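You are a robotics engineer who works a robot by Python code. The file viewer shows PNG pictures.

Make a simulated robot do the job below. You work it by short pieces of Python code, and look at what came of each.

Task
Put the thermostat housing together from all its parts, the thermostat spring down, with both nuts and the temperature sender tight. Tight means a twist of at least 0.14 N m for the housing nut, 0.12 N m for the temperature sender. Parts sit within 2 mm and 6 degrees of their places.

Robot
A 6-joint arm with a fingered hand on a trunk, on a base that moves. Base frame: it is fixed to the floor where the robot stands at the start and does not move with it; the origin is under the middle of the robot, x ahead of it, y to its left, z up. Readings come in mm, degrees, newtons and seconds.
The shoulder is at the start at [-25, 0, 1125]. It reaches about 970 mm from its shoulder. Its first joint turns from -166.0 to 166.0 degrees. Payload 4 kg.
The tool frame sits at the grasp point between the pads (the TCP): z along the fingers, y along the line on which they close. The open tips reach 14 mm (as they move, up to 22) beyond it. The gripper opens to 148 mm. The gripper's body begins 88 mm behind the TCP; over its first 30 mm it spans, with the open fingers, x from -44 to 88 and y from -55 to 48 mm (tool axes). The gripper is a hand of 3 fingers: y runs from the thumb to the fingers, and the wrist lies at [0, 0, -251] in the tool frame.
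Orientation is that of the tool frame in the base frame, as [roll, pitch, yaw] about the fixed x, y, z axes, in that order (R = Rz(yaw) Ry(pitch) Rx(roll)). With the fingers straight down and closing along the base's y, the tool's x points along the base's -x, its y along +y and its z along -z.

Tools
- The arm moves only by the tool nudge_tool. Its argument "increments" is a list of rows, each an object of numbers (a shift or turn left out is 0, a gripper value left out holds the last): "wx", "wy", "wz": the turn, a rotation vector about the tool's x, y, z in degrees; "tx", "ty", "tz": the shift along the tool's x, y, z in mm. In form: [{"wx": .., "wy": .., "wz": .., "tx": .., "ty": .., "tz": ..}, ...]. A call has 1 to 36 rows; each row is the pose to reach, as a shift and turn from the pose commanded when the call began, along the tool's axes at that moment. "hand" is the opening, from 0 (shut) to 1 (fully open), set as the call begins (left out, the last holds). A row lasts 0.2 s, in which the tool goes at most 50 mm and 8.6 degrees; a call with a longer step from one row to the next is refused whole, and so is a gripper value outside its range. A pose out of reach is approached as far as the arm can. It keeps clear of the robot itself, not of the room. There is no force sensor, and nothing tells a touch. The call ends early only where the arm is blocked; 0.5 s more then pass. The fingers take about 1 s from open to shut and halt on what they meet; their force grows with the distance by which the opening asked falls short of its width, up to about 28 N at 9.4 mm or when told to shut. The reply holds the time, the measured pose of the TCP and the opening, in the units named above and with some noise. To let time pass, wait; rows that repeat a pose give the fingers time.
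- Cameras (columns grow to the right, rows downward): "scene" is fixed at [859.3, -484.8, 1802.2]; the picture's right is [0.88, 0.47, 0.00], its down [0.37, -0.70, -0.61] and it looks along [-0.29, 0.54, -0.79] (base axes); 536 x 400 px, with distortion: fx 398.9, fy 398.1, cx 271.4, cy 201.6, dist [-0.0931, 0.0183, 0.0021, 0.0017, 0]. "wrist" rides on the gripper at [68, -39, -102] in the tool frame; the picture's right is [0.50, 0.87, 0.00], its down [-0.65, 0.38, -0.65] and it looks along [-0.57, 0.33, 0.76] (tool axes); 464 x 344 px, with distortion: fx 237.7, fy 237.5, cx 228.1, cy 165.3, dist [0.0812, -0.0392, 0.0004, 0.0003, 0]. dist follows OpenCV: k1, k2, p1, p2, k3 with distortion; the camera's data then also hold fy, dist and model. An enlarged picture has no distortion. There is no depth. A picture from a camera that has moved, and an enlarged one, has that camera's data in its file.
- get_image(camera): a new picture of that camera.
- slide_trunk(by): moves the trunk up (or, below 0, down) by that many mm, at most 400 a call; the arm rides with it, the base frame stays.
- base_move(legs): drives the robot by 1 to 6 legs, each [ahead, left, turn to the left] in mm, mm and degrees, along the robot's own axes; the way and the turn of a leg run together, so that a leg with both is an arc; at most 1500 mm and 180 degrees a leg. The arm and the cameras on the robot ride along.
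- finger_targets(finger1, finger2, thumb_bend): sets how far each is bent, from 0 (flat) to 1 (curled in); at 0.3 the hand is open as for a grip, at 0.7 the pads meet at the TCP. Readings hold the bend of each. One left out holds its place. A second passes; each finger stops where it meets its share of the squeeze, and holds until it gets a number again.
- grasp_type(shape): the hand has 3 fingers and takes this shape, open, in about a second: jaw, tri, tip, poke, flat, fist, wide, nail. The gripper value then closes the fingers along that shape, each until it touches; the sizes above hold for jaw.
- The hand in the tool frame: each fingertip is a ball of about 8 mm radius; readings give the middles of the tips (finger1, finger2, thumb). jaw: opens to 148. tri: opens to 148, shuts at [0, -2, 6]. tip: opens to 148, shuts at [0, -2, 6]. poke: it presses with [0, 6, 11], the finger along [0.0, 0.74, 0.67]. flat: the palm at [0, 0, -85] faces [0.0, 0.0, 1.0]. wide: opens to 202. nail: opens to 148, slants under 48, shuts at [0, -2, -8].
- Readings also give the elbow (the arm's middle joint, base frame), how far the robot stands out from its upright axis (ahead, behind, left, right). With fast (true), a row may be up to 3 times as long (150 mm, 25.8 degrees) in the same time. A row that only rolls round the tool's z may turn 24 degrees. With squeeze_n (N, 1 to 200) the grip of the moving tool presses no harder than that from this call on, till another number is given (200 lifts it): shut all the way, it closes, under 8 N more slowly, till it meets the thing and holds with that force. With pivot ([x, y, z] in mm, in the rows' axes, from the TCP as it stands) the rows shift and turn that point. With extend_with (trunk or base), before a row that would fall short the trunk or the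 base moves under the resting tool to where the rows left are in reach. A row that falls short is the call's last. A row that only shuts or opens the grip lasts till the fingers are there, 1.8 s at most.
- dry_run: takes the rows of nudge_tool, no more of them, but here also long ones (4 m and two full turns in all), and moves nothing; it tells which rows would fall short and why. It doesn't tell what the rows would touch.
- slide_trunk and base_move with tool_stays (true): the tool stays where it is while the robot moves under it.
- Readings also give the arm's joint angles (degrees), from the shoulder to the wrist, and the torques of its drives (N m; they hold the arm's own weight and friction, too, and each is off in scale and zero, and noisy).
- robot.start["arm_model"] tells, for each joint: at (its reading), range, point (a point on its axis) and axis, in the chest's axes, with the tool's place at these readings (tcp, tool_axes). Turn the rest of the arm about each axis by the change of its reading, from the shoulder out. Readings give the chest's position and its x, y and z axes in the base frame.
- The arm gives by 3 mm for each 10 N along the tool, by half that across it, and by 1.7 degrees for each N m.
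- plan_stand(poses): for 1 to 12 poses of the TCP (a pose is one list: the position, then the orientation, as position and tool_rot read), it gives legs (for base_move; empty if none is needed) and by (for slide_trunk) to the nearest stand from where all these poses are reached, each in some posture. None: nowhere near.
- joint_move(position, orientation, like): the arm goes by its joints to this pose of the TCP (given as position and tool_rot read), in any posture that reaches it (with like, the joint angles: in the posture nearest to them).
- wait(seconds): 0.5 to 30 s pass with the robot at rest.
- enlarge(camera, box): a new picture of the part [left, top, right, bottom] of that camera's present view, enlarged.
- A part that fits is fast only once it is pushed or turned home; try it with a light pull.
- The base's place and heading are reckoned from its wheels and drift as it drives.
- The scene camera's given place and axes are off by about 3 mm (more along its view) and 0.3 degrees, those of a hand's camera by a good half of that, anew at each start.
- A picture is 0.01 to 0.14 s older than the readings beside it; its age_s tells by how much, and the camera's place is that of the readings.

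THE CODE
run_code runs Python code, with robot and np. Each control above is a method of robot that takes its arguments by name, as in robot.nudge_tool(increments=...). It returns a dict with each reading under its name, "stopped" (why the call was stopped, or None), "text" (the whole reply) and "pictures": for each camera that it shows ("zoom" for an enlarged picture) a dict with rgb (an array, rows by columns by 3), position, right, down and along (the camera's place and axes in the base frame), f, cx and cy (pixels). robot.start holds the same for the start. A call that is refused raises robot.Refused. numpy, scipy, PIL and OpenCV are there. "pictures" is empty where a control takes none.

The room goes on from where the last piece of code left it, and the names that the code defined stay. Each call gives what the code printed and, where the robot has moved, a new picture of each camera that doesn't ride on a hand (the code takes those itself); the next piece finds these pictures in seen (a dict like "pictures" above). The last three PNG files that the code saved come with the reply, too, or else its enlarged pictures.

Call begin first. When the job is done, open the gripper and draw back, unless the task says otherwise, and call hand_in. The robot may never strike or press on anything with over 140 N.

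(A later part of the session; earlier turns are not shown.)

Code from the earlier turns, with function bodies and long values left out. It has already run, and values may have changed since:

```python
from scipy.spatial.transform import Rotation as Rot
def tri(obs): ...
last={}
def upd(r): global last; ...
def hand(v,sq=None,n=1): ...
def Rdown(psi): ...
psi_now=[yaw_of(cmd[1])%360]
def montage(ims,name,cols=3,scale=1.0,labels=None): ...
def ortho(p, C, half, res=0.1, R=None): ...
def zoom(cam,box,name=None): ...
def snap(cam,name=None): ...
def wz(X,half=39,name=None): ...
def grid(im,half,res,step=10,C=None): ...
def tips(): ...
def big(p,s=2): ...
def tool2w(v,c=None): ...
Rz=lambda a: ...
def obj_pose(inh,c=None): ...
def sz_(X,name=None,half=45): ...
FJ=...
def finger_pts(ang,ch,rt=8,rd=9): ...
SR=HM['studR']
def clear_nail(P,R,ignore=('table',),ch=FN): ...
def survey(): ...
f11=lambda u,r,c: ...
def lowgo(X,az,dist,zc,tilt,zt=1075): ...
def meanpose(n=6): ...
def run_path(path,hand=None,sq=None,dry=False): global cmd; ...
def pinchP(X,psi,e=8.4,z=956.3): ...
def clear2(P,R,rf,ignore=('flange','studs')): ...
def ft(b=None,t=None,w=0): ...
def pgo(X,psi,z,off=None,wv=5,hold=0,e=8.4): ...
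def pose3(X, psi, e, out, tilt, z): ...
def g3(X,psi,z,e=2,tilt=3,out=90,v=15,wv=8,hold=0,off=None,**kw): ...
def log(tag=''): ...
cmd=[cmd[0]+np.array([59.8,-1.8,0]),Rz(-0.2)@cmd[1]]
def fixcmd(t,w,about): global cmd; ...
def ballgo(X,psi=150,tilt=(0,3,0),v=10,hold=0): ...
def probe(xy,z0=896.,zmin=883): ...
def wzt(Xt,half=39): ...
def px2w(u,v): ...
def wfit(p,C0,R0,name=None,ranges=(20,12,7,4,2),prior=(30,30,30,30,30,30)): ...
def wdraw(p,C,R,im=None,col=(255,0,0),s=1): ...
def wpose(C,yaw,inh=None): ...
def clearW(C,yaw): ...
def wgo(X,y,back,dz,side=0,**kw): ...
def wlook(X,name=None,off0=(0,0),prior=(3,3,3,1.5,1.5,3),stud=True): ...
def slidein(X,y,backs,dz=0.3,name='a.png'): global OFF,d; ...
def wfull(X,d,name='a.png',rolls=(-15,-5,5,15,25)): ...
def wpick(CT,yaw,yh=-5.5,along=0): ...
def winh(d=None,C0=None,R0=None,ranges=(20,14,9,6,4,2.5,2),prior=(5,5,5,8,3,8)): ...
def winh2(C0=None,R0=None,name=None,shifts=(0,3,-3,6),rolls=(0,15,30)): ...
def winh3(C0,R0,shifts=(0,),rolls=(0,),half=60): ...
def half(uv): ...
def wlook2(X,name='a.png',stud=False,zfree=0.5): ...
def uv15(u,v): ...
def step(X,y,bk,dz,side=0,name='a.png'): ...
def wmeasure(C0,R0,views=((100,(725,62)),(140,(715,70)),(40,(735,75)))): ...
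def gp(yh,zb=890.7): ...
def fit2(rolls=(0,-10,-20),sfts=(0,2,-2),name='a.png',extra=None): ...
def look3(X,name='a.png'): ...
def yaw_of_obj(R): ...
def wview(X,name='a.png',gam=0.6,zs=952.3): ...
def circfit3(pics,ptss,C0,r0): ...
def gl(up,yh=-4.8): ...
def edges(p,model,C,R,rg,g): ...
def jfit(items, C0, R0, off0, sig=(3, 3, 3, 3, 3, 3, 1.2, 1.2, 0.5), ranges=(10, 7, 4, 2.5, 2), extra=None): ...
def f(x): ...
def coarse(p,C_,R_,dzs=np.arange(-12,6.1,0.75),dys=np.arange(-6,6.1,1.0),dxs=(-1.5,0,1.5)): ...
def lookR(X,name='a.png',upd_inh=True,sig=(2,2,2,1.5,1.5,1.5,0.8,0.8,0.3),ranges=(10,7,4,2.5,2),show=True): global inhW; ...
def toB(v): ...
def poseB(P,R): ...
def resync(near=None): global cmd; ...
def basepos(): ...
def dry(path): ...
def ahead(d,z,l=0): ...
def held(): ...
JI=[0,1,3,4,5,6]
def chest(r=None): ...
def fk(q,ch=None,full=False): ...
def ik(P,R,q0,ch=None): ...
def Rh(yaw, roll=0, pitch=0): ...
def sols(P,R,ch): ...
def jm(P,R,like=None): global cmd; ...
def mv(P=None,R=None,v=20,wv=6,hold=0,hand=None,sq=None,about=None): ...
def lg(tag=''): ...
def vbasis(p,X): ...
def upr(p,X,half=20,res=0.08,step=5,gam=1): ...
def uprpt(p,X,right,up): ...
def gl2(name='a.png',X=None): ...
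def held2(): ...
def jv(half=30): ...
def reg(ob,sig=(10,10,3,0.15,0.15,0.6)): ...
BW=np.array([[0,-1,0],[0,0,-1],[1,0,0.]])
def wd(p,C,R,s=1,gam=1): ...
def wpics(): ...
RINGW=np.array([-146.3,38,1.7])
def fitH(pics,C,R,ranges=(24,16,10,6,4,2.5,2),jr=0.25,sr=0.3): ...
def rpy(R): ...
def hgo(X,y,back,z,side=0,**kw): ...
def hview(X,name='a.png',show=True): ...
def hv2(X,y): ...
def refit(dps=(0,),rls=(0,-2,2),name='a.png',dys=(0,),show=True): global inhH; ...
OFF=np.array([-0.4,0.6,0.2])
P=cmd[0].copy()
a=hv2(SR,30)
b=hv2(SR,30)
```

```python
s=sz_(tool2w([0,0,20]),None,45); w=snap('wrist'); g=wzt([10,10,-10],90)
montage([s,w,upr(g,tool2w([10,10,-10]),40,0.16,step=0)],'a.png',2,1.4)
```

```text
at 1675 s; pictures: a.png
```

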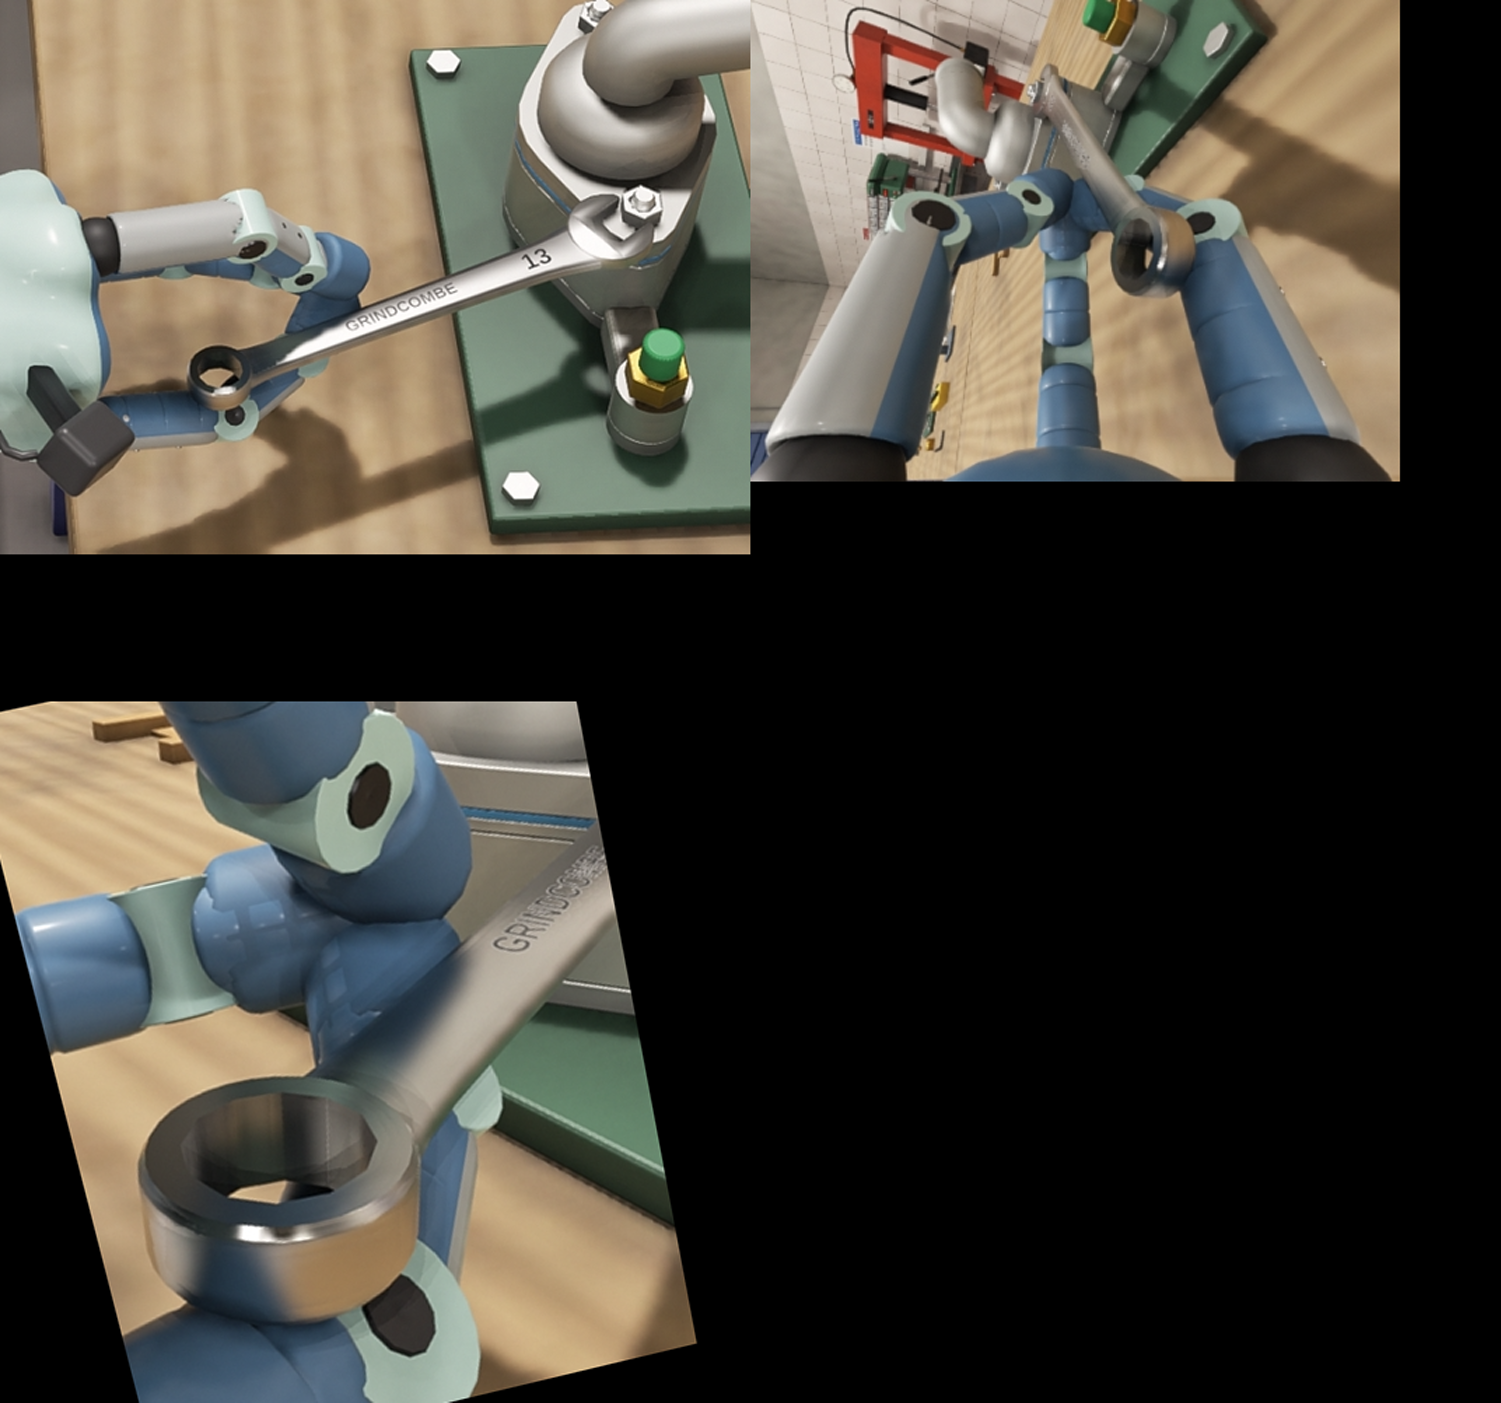

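```python
s=sz_(tool2w([0,0,30]),None,42); w=snap('wrist')
# ring top centre: scene pixel and wrist pixel
pr_=zoom('wrist',[228,120,348,210]) if False else wzt([28,2,-38],55)
montage([big(s,2)[300:700,100:700],big(pr_,1)],'a.png',2,1.3)
```

```text
at 1675 s; pictures: a.png
```

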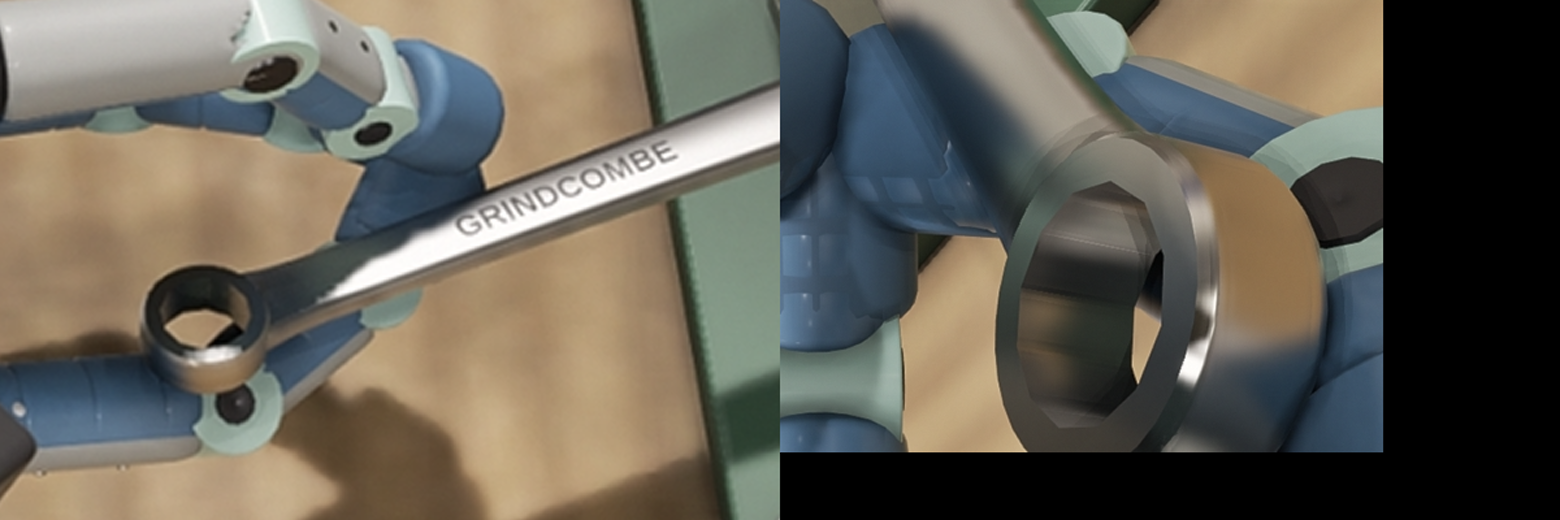

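```python
Rg,e=tri([(s,(128.1,266.5)),(pr_,(242,235))]); print(Rg,e)
Cj=np.r_[SR[:2]-15*Rz(30)[:2,0],947.6]; dv=Cj-Rg; yw=np.degrees(np.arctan2(dv[1],dv[0])); pt=-np.degrees(np.arcsin((dv[2]+1.7)/np.linalg.norm(dv))); print(yw,pt,np.linalg.norm(dv))
Rw=Rz(yw)@Rot.from_euler('y',pt,degrees=True).as_matrix()@Rz(14.6); Cj=Rg-Rw@RINGW
inhH=[cmd[1].T@(Cj-cmd[0]),cmd[1].T@Rw]
C,R,of=refit(dps=(0,-0.7),rls=(0,3,-3),dys=(0,)); print('jaw rel nut',Rz(29).T@(C-of-SR))
for d_ in (90,100,110,120,130,151): print(d_,cmd[1].T@(C+R@Rz(-14.6)@np.array([-d_,0,-2.6])-cmd[0]))
print(rpy(cmd[1]@BW),tips())
```

```text
[ 585.09 -199.29  945.87] [0.26, 0.26]
20.94834599860945 -1.3143336528518137 149.42742798317997
  [ 724.16 -147.25  949.16] [ 0.1  -0.93 35.8 ] [-1.51  1.27 -0.24] (289, 0.27)
  [ 724.13 -147.12  949.08] [ 0.07 -0.9  35.84] [-1.51  1.35 -0.28] (290, 0.29)
  [ 724.18 -147.23  949.18] [ 0.12 -0.95 35.8 ] [-1.5   1.28 -0.23] (289, 0.29)
inh [ -0.62 -20.59 101.48] [ 27.68   0.91 -45.45]
jaw rel nut [-15.38  -3.08  -2.88]
90 [16.61 -4.25 14.63]
100 [18.49 -2.72  4.93]
110 [20.37 -1.18 -4.77]
120 [ 22.25   0.35 -14.48]
130 [ 24.13   1.88 -24.18]
151 [ 28.07   5.1  -44.55]
[ 7.56  9.44 11.64] [4.43 2.6  3.41 3.1  6.11 3.7 ]
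at 1675 s; pictures: a.png
```

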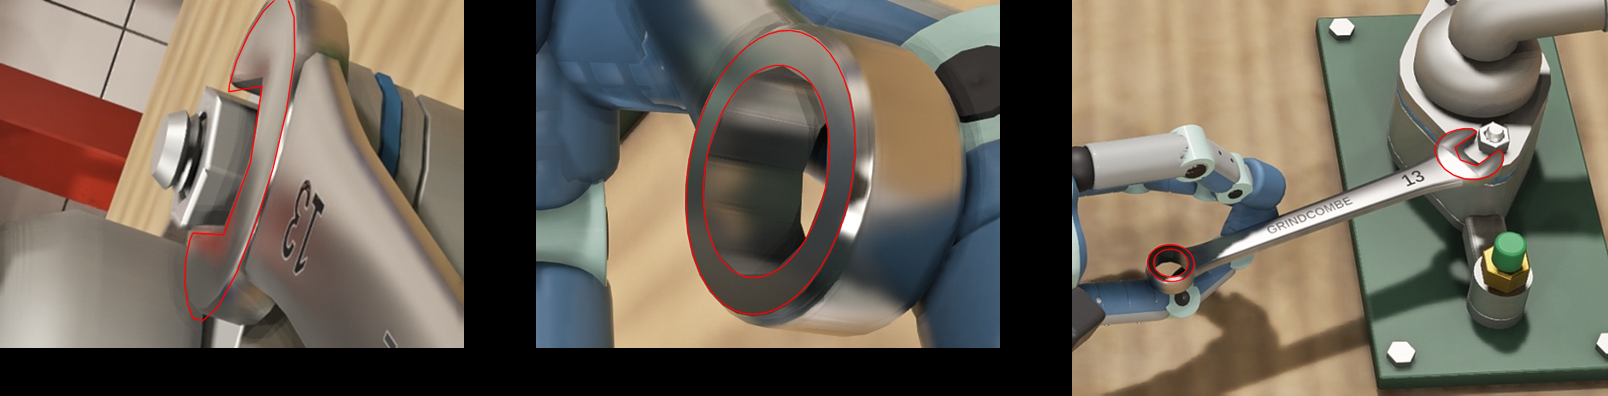

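```python
def look(name='a.png'):
    s=sz_(tool2w([10,0,25]),None,42); w=snap('wrist'); g=wzt([15,0,-12],85)
    montage([s,w,upr(g,tool2w([15,0,-12]),33,0.165,step=0)],name,3); return s
print(last['bend']); upd(robot.finger_targets(finger2=0.67,thumb_bend=0.58)); lg(); print(last['bend'],last['fingertips']); s=look()
```

```text
[0.72, 0.73, 0.69]
 t 1676.0 P [ 622.4 -166.1  945.6] err [-0.5 -5.1 -2.6] [-0.2  0.2  0.1] tq [  1.44 -25.01  -7.22   0.53  -0.74  -0.09] r [13.9 14.  31.1] tz [-9.   5.9  5.5] q [  38.   53.   66.  -66.  -56. -122.]
[0.81, 0.67, 0.57] [[-12.5, -6.0, -9.0], [-12.2, 6.8, 5.9], [-0.3, -31.1, 5.5]]
at 1676 s; pictures: scene, a.png
```

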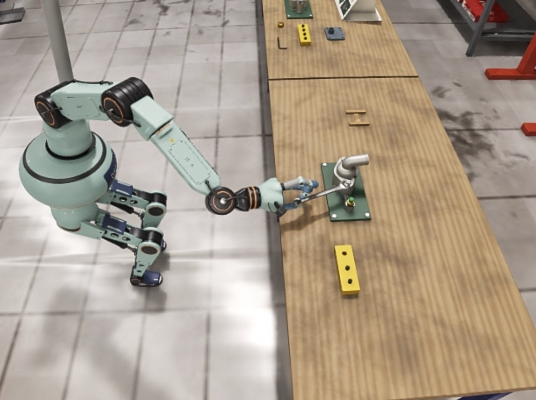

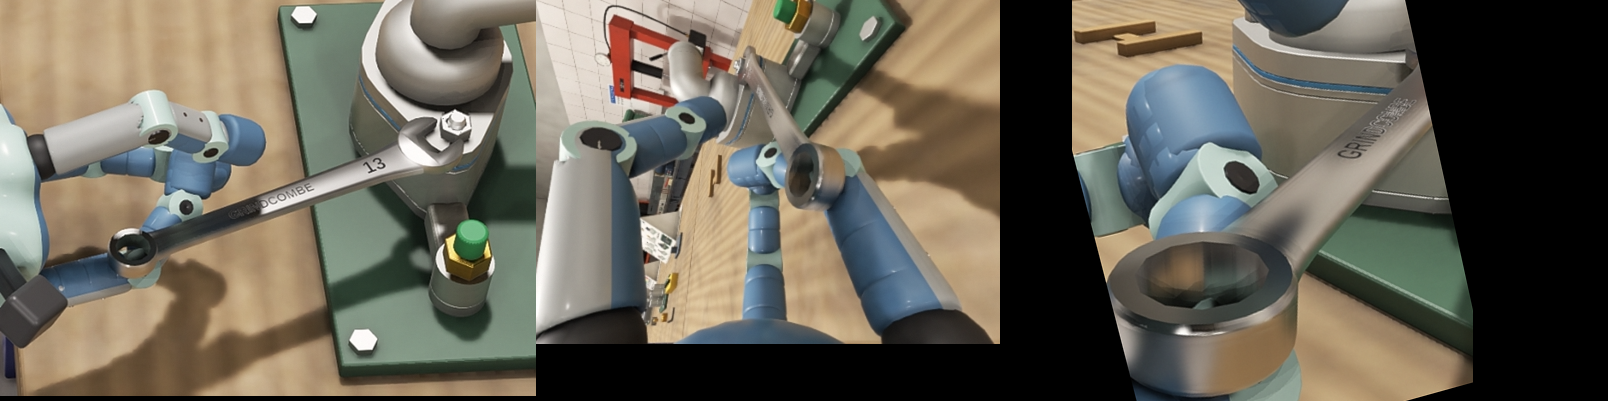

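```python
def wstate():
    C,R=obj_pose(inhH)
    print('jaw rel nut',(Rz(29).T@(C-OFF-SR)).round(1),'rpy',rpy(R).round(1),'hand rpy',rpy(cmd[1]@BW).round(1))
    for d_ in (90,105,120,135,151): print('  ',d_,(cmd[1].T@(C+R@Rz(-14.6)@np.array([-d_,0,-2.6])-cmd[0])).round(1))
def ringinit(suv,s,wuv,w):
    global inhH
    C,R=obj_pose(inhH); Rg,e=tri([(s,suv),(w,wuv)]); dv=C-Rg; yw=np.degrees(np.arctan2(dv[1],dv[0])); pt=-np.degrees(np.arcsin((dv[2]+1.7)/np.linalg.norm(dv))); print(Rg,e,yw,pt,np.linalg.norm(dv))
    Rw=Rz(yw)@Rot.from_euler('y',pt,degrees=True).as_matrix()@Rz(14.6); Cj=Rg-Rw@RINGW; inhH=[cmd[1].T@(Cj-cmd[0]),cmd[1].T@Rw]
w=snap('wrist'); ringinit((132.5,245),s,(802-536,178),w)
OFF=np.array([-1.2,1.0,0.6])
C,R,of=refit(dps=(0,-0.7),rls=(0,3,-3),dys=(0,),name='b.png'); wstate()
s=sz_(tool2w([20,5,-25]),None,33); g=wzt([25,5,-35],80); montage([big(s,2)[100:700,200:900],upr(g,tool2w([25,5,-35]),28,0.093,step=0)],'a.png',2)
```

```text
[ 584.69 -199.99  949.37] [0.62, 0.62] 20.716772512280595 -0.5744791548814543 149.10364315419625
  [ 724.28 -147.74  949.42] [ 0.8  -0.28 35.43] [-1.64  0.26  0.8 ] (268, 0.39)
  [ 724.31 -147.73  949.41] [ 0.78 -0.28 35.43] [-1.62  0.27  0.8 ] (269, 0.4)
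  [ 724.34 -147.74  949.3 ] [ 0.25 -0.12 35.43] [-1.58  0.2   0.76] (271, 0.47)
inh [ -0.15 -20.91 101.46] [ 26.95  -1.34 -45.96]
jaw rel nut [-15.6  -3.2  -3.5] rpy [ 0.8 -0.3 35.4] hand rpy [ 7.6  9.4 11.6]
   90 [16.3 -5.7 14.3]
   105 [19.  -3.6 -0.3]
   120 [ 21.7  -1.5 -14.9]
   135 [ 24.4   0.6 -29.5]
   151 [ 27.3   2.9 -45.1]
at 1676 s; pictures: b.png, a.png
```

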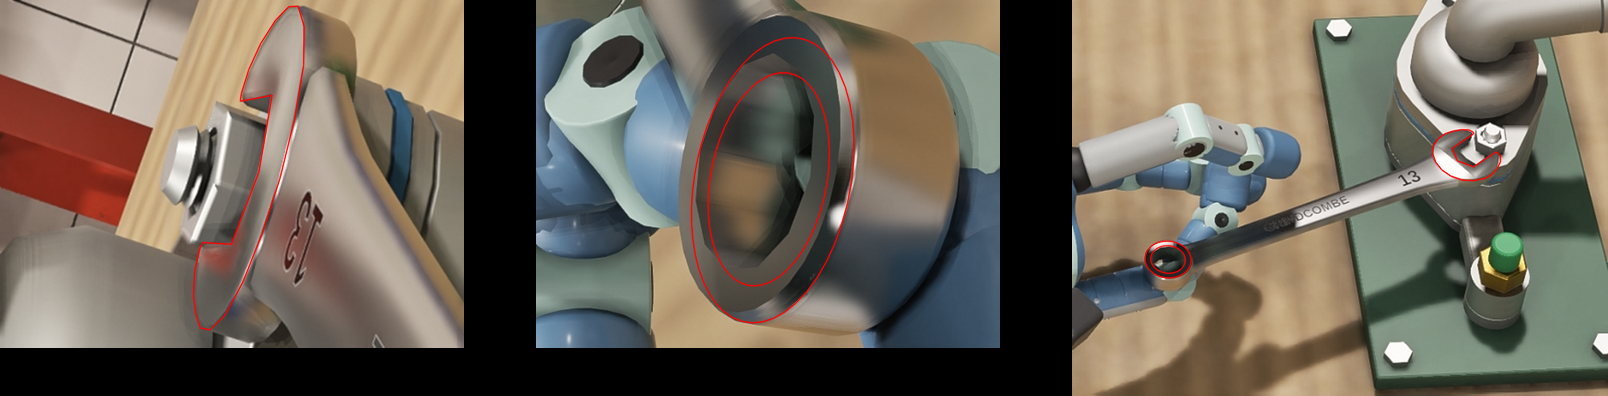

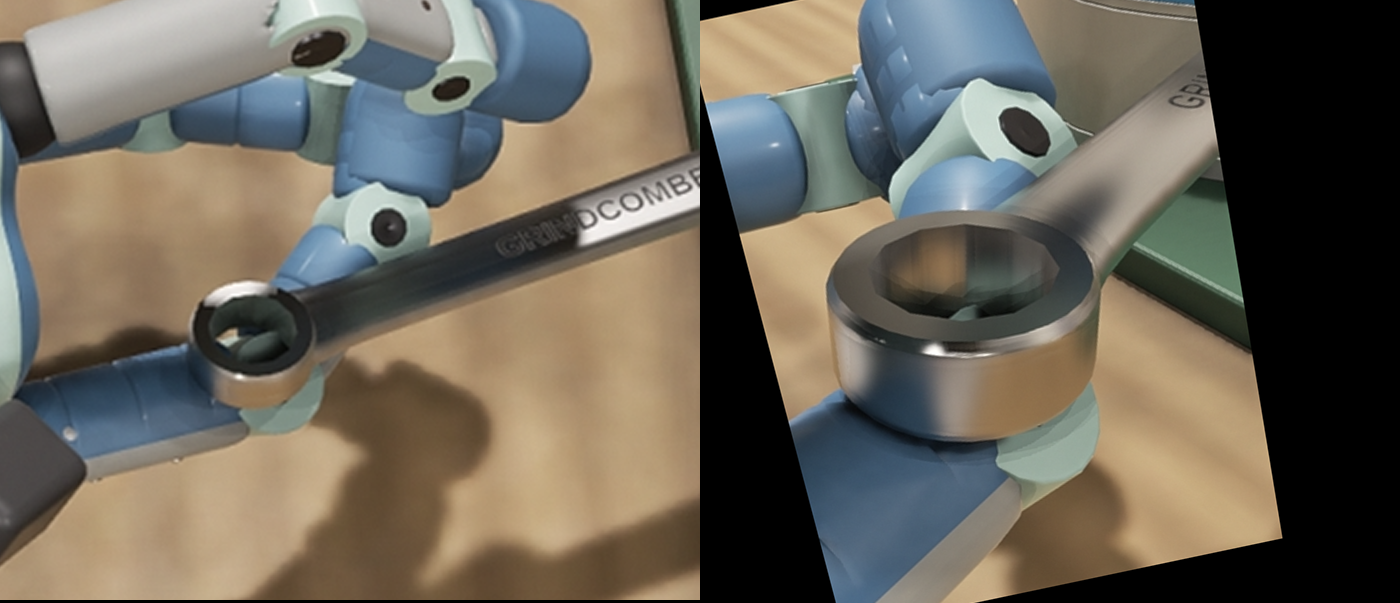

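```python
w=snap('wrist'); g=wzt([20,10,-30],110)
# view finger 1's plane (offset 8 mm toward the camera side)
er=np.array([np.cos(np.radians(30)),np.sin(np.radians(30)),0]); ez=np.array([0,0,1.]); en=np.cross(er,ez)
Bf=cmd[1]@np.c_[ez,-er,en]; a=grid(ortho(s,tool2w(20*er-30*ez+8*en)-OFF,60,0.15,Bf),60,0.15,10)
b=grid(ortho(w,tool2w(20*er-30*ez+8*en),60,0.15,Bf),60,0.15,10); print(en)
montage([a,b],'a.png',2)
```

```text
[ 0.5  -0.87  0.  ]
at 1676 s; pictures: a.png
```

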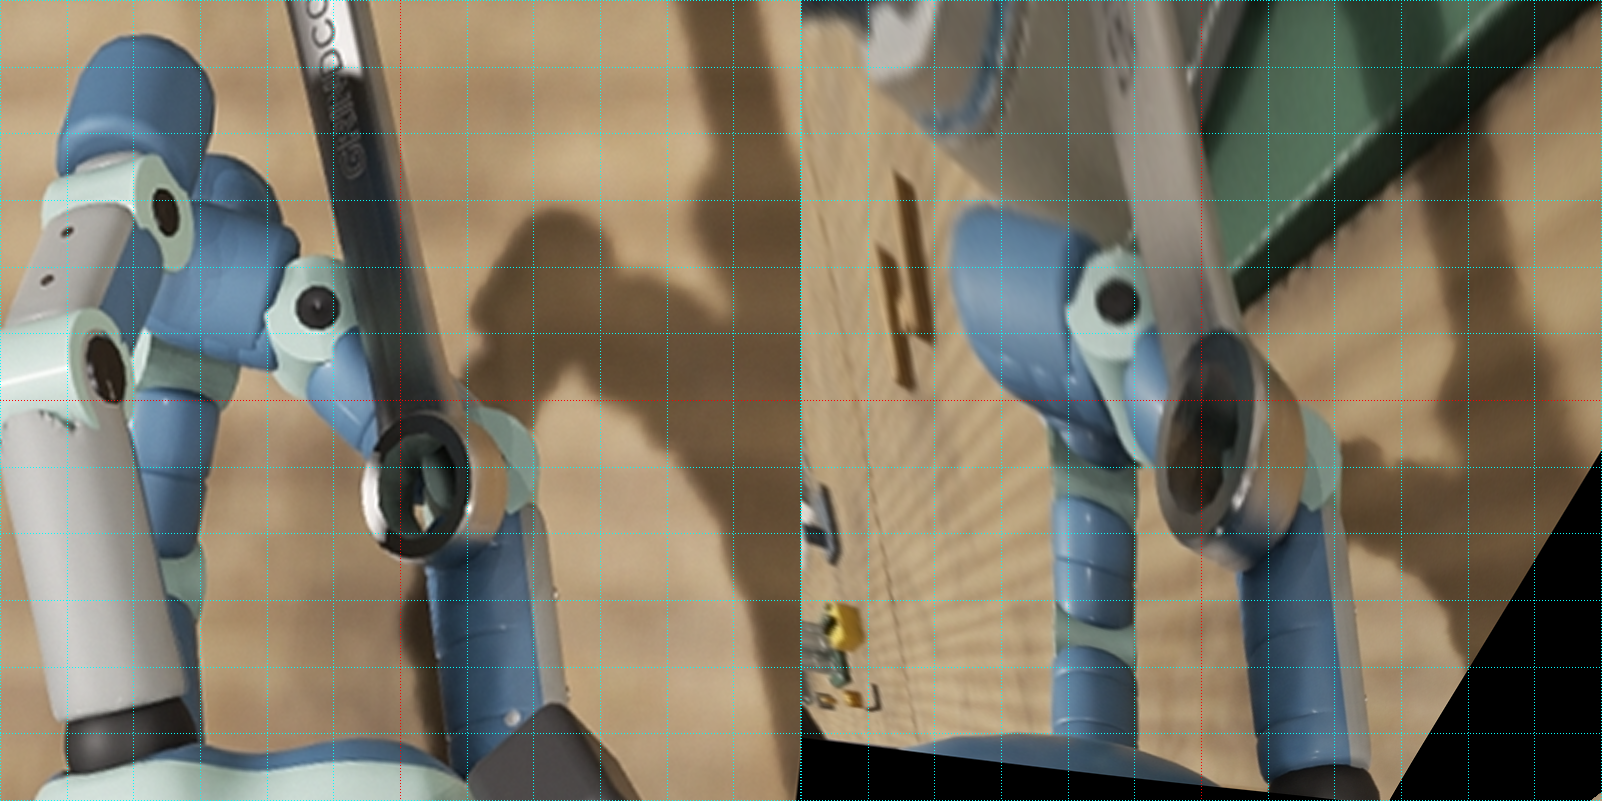

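```python
print(FJ)
def Rhand(roll,pitch,yaw): return Rot.from_euler('xyz',[roll,pitch,yaw],degrees=True).as_matrix()@BW.T
Cw,Rw=obj_pose(inhH); Ah=Rw@Rz(-14.6)
HP=np.array([[-d_,y_,-2.6-2*np.sqrt(max(0,1-(y_/6.3)**2))] for d_ in np.arange(60,138,2.) for y_ in (-6.2,-5,-3,0,3,5,6.2)])@Ah.T+Cw
ch81=np.array([[-13.9,-9],[7.6,-15.7],[32,-40],[36,-88]]); F1,F1r=finger_pts(30,ch81,9,9.5)
KN=np.array([27.7,9,-41.]); KW=tool2w(KN)
def cand(roll,pitch,yaw):
    R=Rhand(roll,pitch,yaw); P=KW-R@KN; Hl=(HP-P)@R
    dd=(np.linalg.norm(Hl[:,None]-F1[None],axis=2)-F1r).min()
    o=R.T@(Cw-2.6*Ah[:,2]-P); u=R.T@Ah[:,0]; x=o+u*(6-o[2])/u[2]
    q,e=ik(P,R,last['joint angles']); return round(dd,1),x.round(1),q[JI].round(0),P.round(0)
for c_ in ((7.6,9.4,11.6),(0,16,11.6),(-5,18,11.6),(-5,18,3),(-5,18,-6),(0,22,3),(0,22,-6),(-10,15,-6),(-10,20,-8),(-15,12,-6)): print(c_,cand(*c_))
```

```text
{13: [(14.3, 6), (30.3, -8.4), (45.1, -39), (36, -88)], 60: [(37.5, 6), (52.2, -11), (60, -44), (36, -88)], 148: [(82, 6), (78.4, -16.3), (66, -46.6), (36, -88)], 0: [(7.8, 6), (24, -8), (40.5, -38), (36, -88)], 120: [(68, 6), (69.7, -17), (71, -50), (36, -88)]}
(7.6, 9.4, 11.6) (np.float64(-0.9), array([17.8, -4.5,  6. ]), array([  37.,   52.,   67.,  -65.,  -56., -123.]), array([ 622., -166.,  946.]))
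(0, 16, 11.6) (np.float64(1.9), array([ 19.4, -11.5,   6. ]), array([  37.,   51.,   67.,  -73.,  -51., -124.]), array([ 622., -165.,  937.]))
(-5, 18, 11.6) (np.float64(2.9), array([ 21.2, -14.1,   6. ]), array([  37.,   51.,   67.,  -76.,  -49., -127.]), array([ 621., -164.,  933.]))
(-5, 18, 3) (np.float64(2.5), array([ 13. , -14.8,   6. ]), array([  35.,   48.,   72.,  -65.,  -42., -133.]), array([ 626., -170.,  933.]))
(-5, 18, -6) (np.float64(1.0), array([  3.6, -15.6,   6. ]), array([  32.,   46.,   76.,  -51.,  -34., -142.]), array([ 630., -176.,  933.]))
(0, 22, 3) (np.float64(2.5), array([ 10.4, -17.3,   6. ]), array([  34.,   47.,   70.,  -72.,  -39., -121.]), array([ 626., -171.,  933.]))
(0, 22, -6) (np.float64(0.6), array([  0.6, -17.3,   6. ]), array([  32.,   45.,   74.,  -59.,  -30., -129.]), array([ 630., -177.,  933.]))
(-10, 15, -6) (np.float64(1.7), array([  5.9, -14.8,   6. ]), array([  32.,   46.,   77.,  -46.,  -38., -152.]), array([ 630., -176.,  933.]))
(-10, 20, -8) (np.float64(3.2), array([  3.4, -20. ,   6. ]), array([  31.,   45.,   76.,  -50.,  -31., -147.]), array([ 630., -177.,  930.]))
(-15, 12, -6) (np.float64(2.3), array([  7.8, -13.9,   6. ]), array([  32.,   47.,   78.,  -41.,  -42., -161.]), array([ 629., -176.,  933.]))
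at 1676 s; pictures: none, as the robot has not moved
```

```python
upd(robot.finger_targets(finger1=0.81,thumb_bend=0.5)); print(last['bend'],last['fingertips'])
def pivot(roll,pitch,yaw,KN,KW=None,wv=2.5,**kw):
    KW=tool2w(KN) if KW is None else KW; R=Rhand(roll,pitch,yaw); return mv(KW-R@KN,R,about=KN,wv=wv,v=4,**kw)
def keepW(Cw,Rw):
    global inhH
    inhH=[cmd[1].T@(Cw-cmd[0]),cmd[1].T@Rw]
pivot(-4,22,11.6,KN,hold=1); lg(); s=look('b.png')
pivot(-4,22,3,KN,hold=1); lg(); keepW(Cw,Rw); s=look()
```

```text
[0.83, 0.67, 0.5] [[-10.3, -5.3, -13.5], [-12.2, 6.8, 5.9], [-0.6, -44.8, 5.3]]
 t 1679.6 P [ 620.2 -164.5  931.1] err [-0.3 -6.9 -2.1] [-0.1 -0.2 -0.2] tq [  1.45 -24.86  -7.82   0.61  -0.58  -0.15] r [ 9.7 14.  44.8] tz [-11.    5.9   5.3] q [  37.   50.   64.  -82.  -47. -120.]
 t 1681.4 P [ 625.2 -170.   931.1] err [-0.3 -5.7 -1.3] [ 0.  -0.2  0.1] tq [  1.11 -24.34  -7.61   0.34  -0.55  -0.05] r [10.9 14.  44.8] tz [-10.8   5.9   5.3] q [  35.   48.   70.  -72.  -39. -125.]
at 1682 s; pictures: scene, b.png, a.png
```

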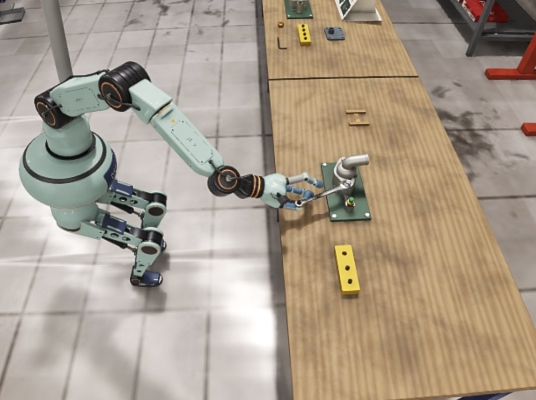

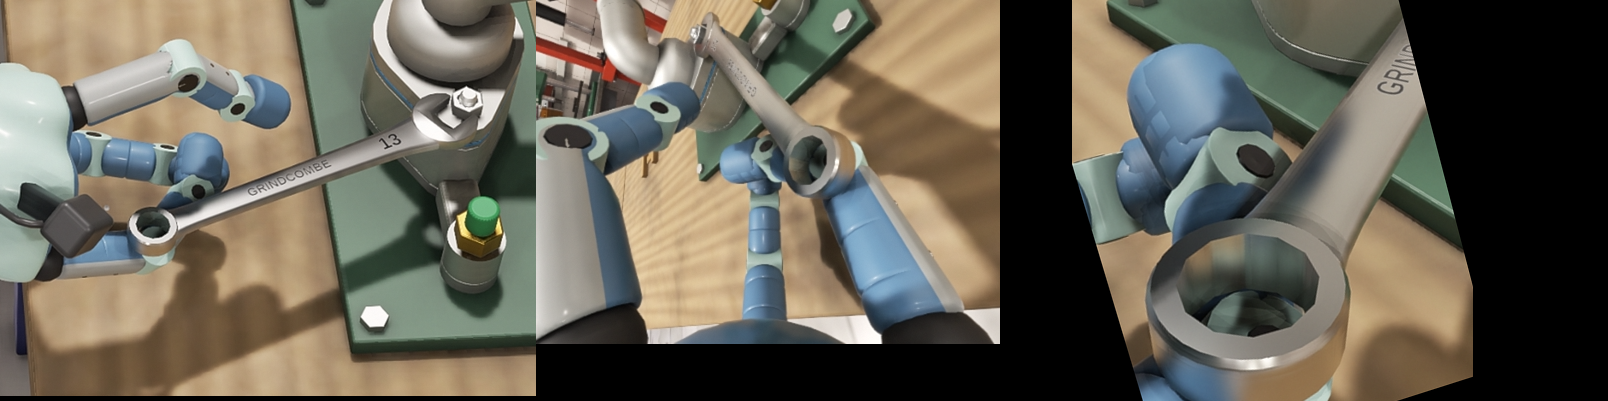

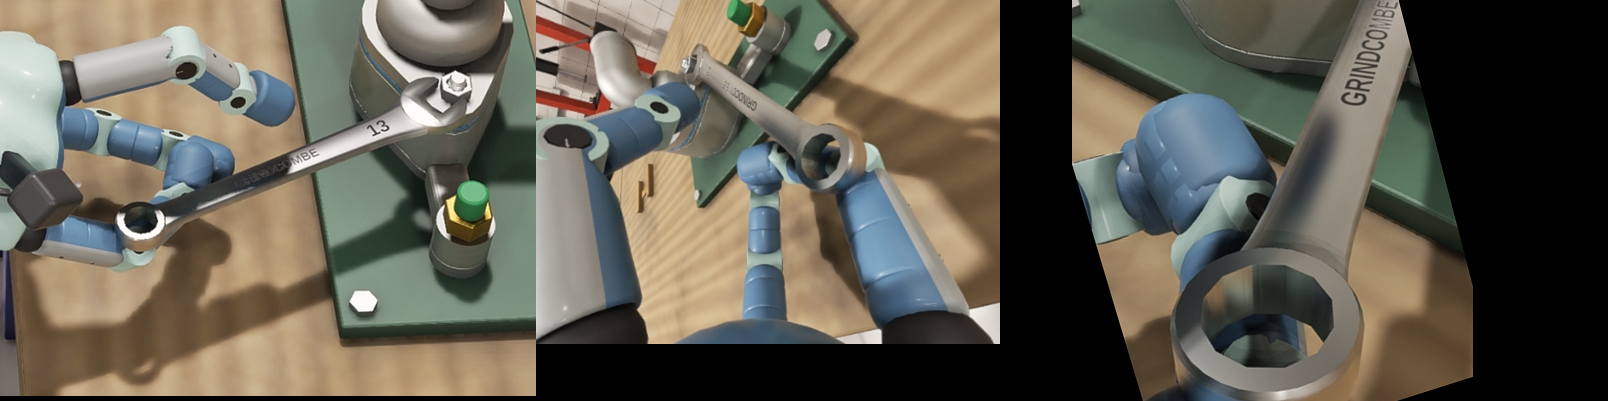

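```python
C,R,of=refit(dps=(0,-0.7,0.7),rls=(0,3),dys=(0,),name='b.png'); wstate(); Cw,Rw=C,R
pivot(-4,22,-6,KN,hold=1); lg(); keepW(Cw,Rw); wstate(); s=look()
```

```text
[ 724.74 -147.23  948.42] [ 0.04  0.06 35.66] [-1.85  0.02  0.08] (240, 0.45)
  [ 725.56 -146.81  948.11] [-0.16 -0.22 35.36] [-1.26  0.    0.25] (241, 0.5)
  [ 725.33 -146.94  948.21] [-0.03 -0.17 35.79] [-1.48 -0.05  0.25] (236, 0.5)
inh [-13.76 -54.86  86.79] [ 29.45   0.37 -47.13]
jaw rel nut [-15.   -3.   -4.5] rpy [ 0.   0.1 35.7] hand rpy [-4. 22.  3.]
   90 [ 11.7 -18.6   8.4]
   105 [ 15.9 -13.   -4.8]
   120 [ 20.2  -7.4 -18.1]
   135 [ 24.5  -1.7 -31.3]
   151 [ 29.    4.3 -45.4]
 t 1683.5 P [ 629.4 -176.5  931.1] err [ 0.5 -5.4 -2.5] [ 0.1  0.1 -0.1] tq [  0.83 -24.47  -7.64   0.24  -0.72  -0.1 ] r [12.8 14.  44.8] tz [-10.7   5.9   5.3] q [  32.   46.   74.  -60.  -30. -133.]
jaw rel nut [-15.   -3.   -4.5] rpy [ 0.   0.1 35.7] hand rpy [-4. 22. -6.]
   90 [  3.1 -17.9   5.2]
   105 [  9.6 -12.5  -7.2]
   120 [ 16.   -7.  -19.6]
   135 [ 22.5  -1.6 -32. ]
   151 [ 29.4   4.2 -45.2]
at 1684 s; pictures: scene, b.png, a.png
```

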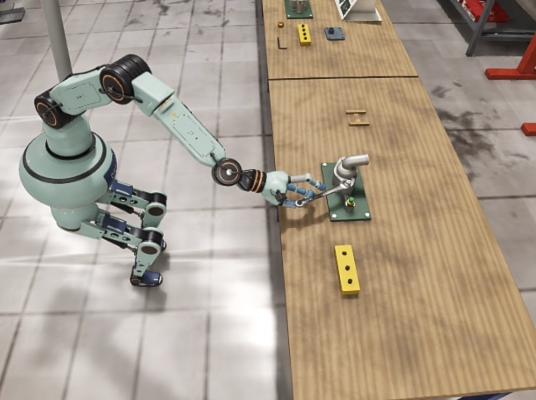

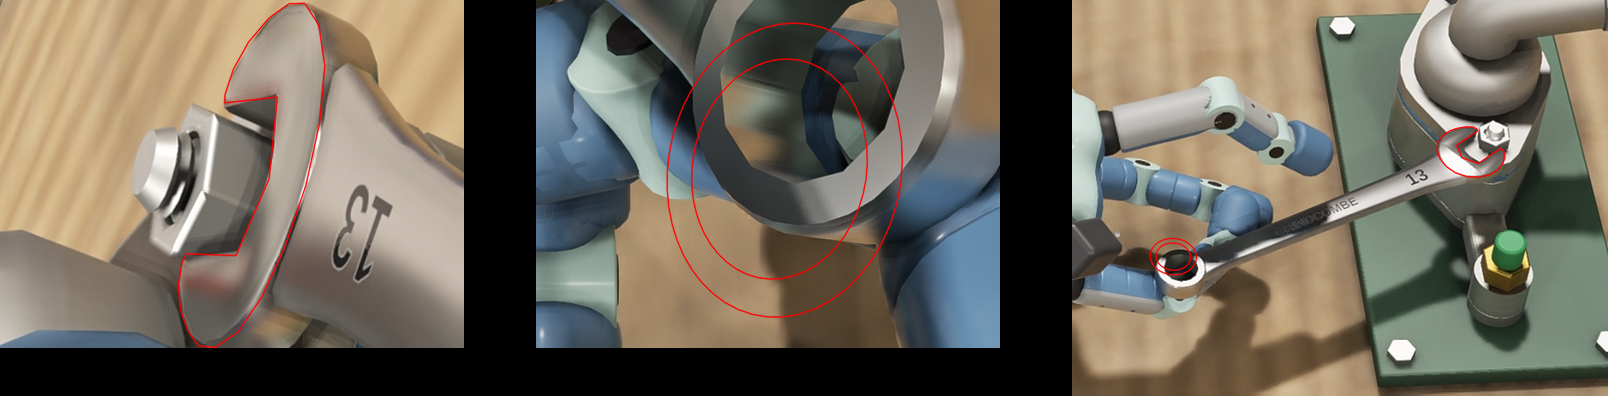

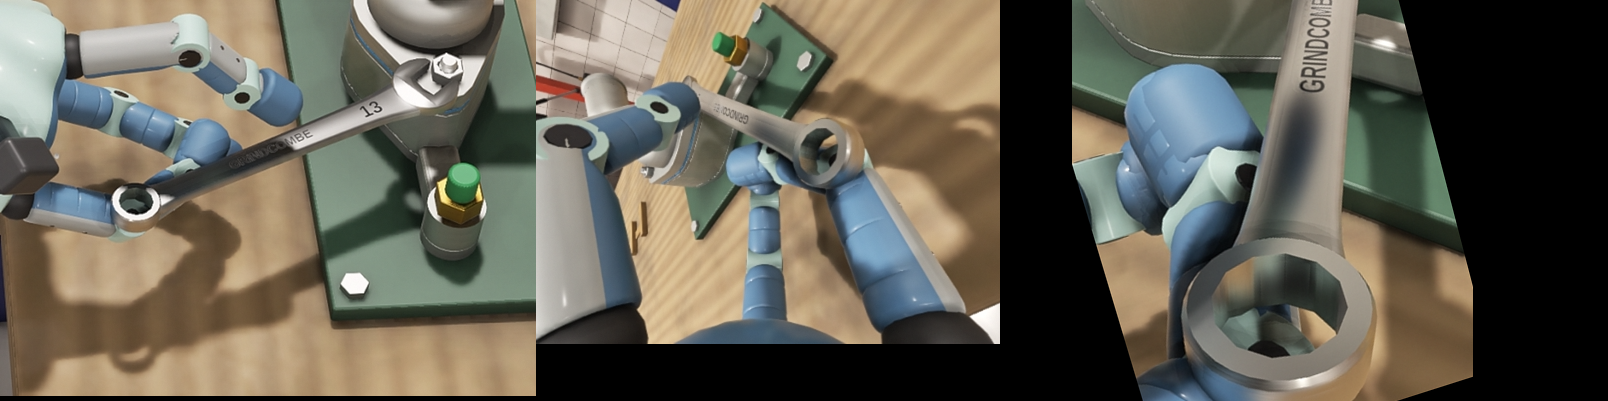

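```python
w=snap('wrist'); ringinit((136,201),s,(290,146),w)
C,R,of=refit(dps=(0,-0.7,0.7),rls=(0,3),dys=(0,),name='b.png'); wstate(); Cw,Rw=C,R
for b_ in (0.78,0.75):
    upd(robot.finger_targets(finger1=b_)); print(last['bend'],last['fingertips'])
s=look()
```

```text
[ 588.9  -209.94  950.06] [1.34, 1.34] 24.78040126002625 -0.023285583666884487 149.6178567777833
  [ 724.6  -146.12  948.94] [ 0.39  0.72 39.04] [-2.07  1.18  0.18] (229, 0.38)
  [ 726.81 -145.75  947.36] [ 0.24  0.44 38.96] [-0.39  0.22  0.04] (217, 0.45)
  [ 725.78 -146.65  948.01] [-1.14  0.5  39.02] [-1.38 -0.41 -0.08] (206, 0.41)
inh [-36.53 -53.49  78.11] [ 36.79  -3.   -44.06]
jaw rel nut [-14.6  -1.9  -3.9] rpy [ 0.4  0.7 39. ] hand rpy [-4. 22. -6.]
   90 [  6.9 -20.1   6.6]
   105 [ 14.1 -14.9  -5.4]
   120 [ 21.4  -9.7 -17.5]
   135 [ 28.6  -4.5 -29.6]
   151 [ 36.4   1.  -42.4]
[0.81, 0.67, 0.5] [[-10.8, -3.4, -8.1], [-12.2, 6.8, 5.9], [-0.6, -44.8, 5.3]]
[0.75, 0.66, 0.5] [[-0.7, -0.8, -0.6], [-12.7, 7.3, 5.6], [-0.6, -44.8, 5.3]]
at 1686 s; pictures: scene, b.png, a.png
```

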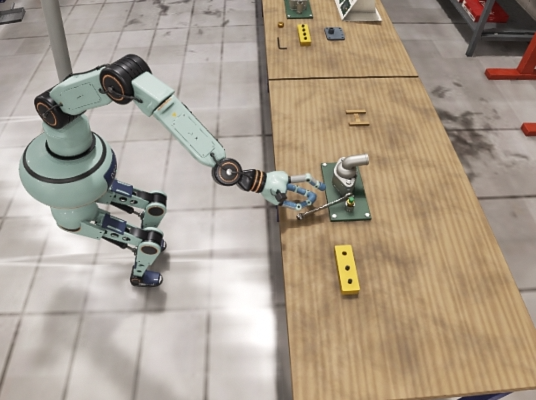

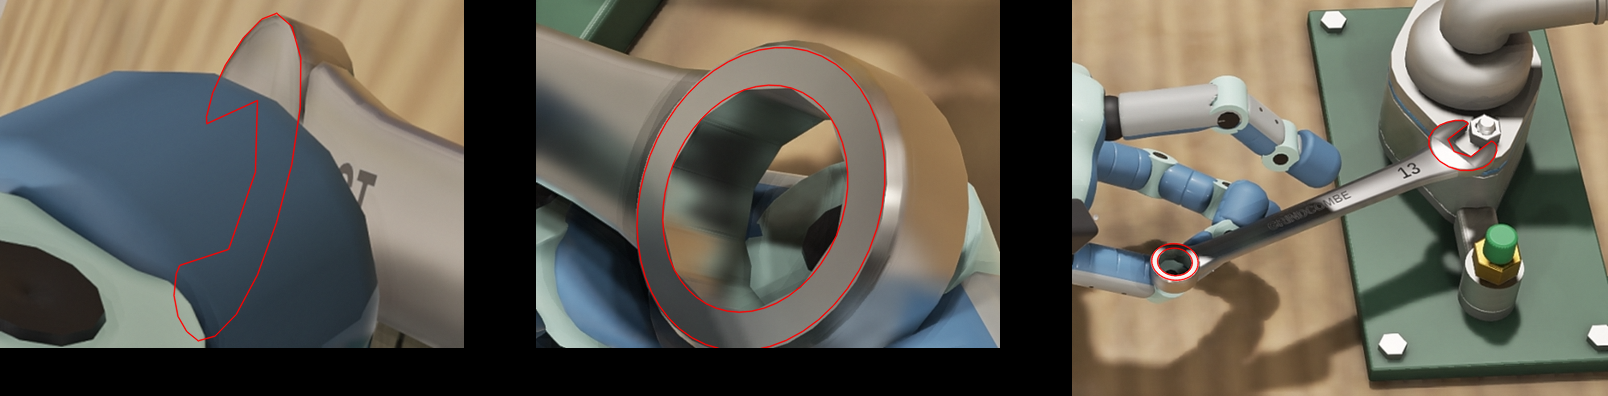

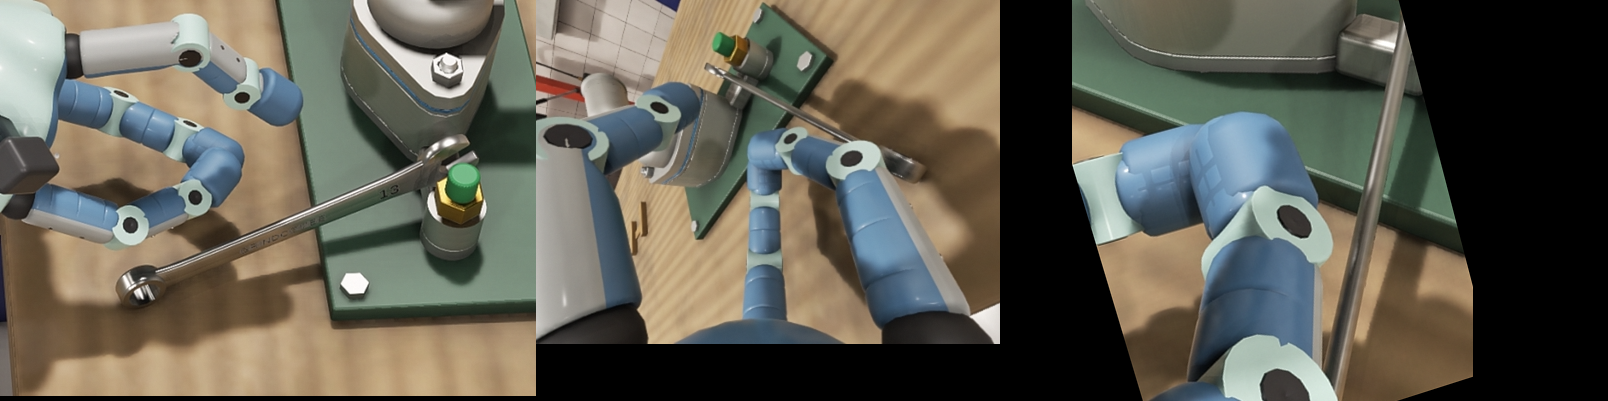

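```python
mv(cmd[0]+[-15,10,25],v=8); mv(cmd[0]+[-25,0,40],v=15,hold=1); upd(robot.wait(seconds=1)); lg()
X=np.array([660,-200,900.]); s=sz_(X,None,45); s2=sz_(np.array([732,-172,918.]),None,33); w=snap('wrist'); g=wz(np.array([730,-175,920.]),40)
montage([s,s2,w,g],'a.png',2,1.4)
```

```text
t 1689.6 P [ 589.4 -166.5  996.1] err [-1.2 -5.8 -1.2] [ 0.  -0.  -0.1] tq [  0.9  -21.78  -7.42   0.24  -0.55  -0.06] r [ 1.1 14.4 44.8] tz [-0.6  5.8  5.3] q [  34.   34.   84.  -63.  -32. -130.]
at 1690 s; pictures: scene, a.png
```

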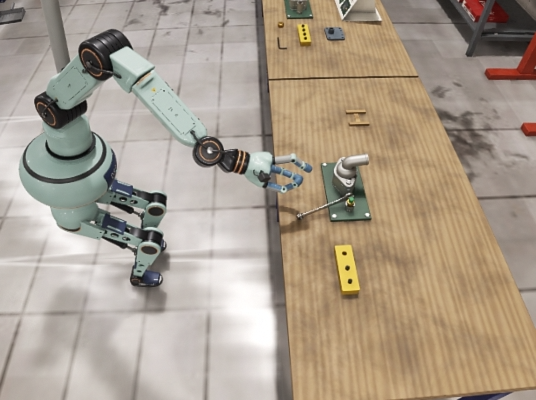

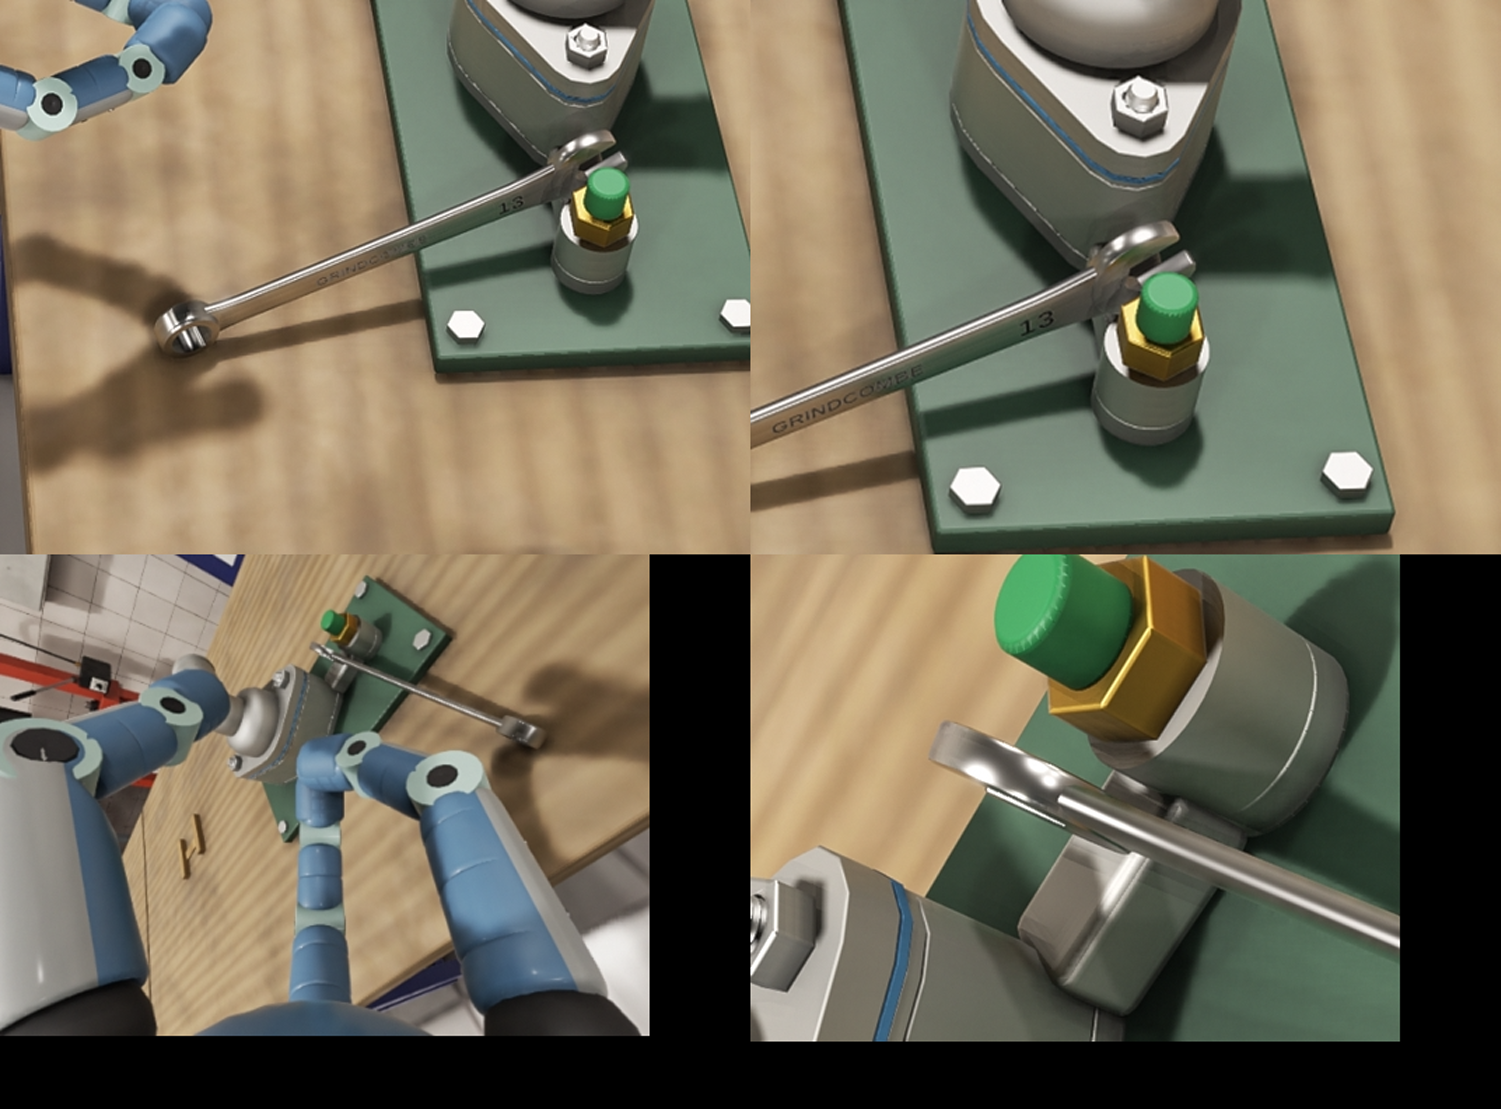

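```python
upd(robot.grasp_type(shape='jaw')); hand(50/148,sq=8,n=3)
mv([560,-120,1080],Rhand(0,22,-6),v=25); upd(robot.slide_trunk(by=100)); resync(); lg()
Pt=np.array([450,120,1150.]); q,e=ik(Pt,Rdown(192.5),[0,20,0,60,0,90,-100]); print(q,e)
jm(Pt,Rdown(192.5),q); psi_now[0]=192.5; lg()
B=basepos(); dl=Rz(-B[2])[:2,:2]@(np.array([60,-300])-B[:2]); print(B,dl)
upd(robot.base_move(legs=[[float(dl[0]),float(dl[1]),float(-B[2])]])); resync(); lg(); print(basepos())
```

```text
 t 1696.2 P [ 558.6 -125.4 1177.7] err [0. 0. 0.] [0. 0. 0.] tq [ -0.03 -17.86  -7.74   0.19  -0.43  -0.09] r [32.8 32.2 32.4] tz [6.1 5.8 5.4] q [  32.   22.   95.  -67.  -28. -122.]
[   5.33   23.03    0.     69.72    0.71   79.65 -107.95] 2.7166300583866877e-10
time_s: 1699.0
position: [324.3, 333.9, 1149.7]
tool_rot: [-179.9, -0.1, -136.8]
opening: 50.7
shape: jaw
bend: [0.57, 0.57, 0.56]
fingertips: [[27.9, 15.8, 6.6], [-28.3, 15.4, 5.8], [0.1, -32.4, 5.4]
 t 1699.0 P [ 450.  120. 1150.] err [-0.5  0.8 -0.3] [-0.1  0.1 -0.1] tq [ -0.49 -19.54  -7.74  -0.29   0.11  -0.02] r [32.1 32.2 32.4] tz [6.6 5.8 5.4] q [   5.   23.   70.    1.   80. -108.]
[-91.93 170.17   0.2 ] [ 150.29 -470.7 ]
 t 1703.9 P [ 603.4 -336.3 1149.7] err [0. 0. 0.] [0. 0. 0.] tq [ -0.92 -18.53  -7.14  -0.2    0.04  -0.09] r [32.1 32.2 32.4] tz [6.6 5.8 5.4] q [   5.   23.   70.    1.   79. -108.]
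[  59.65 -284.47   -0.1 ]
at 1704 s; pictures: scene
```

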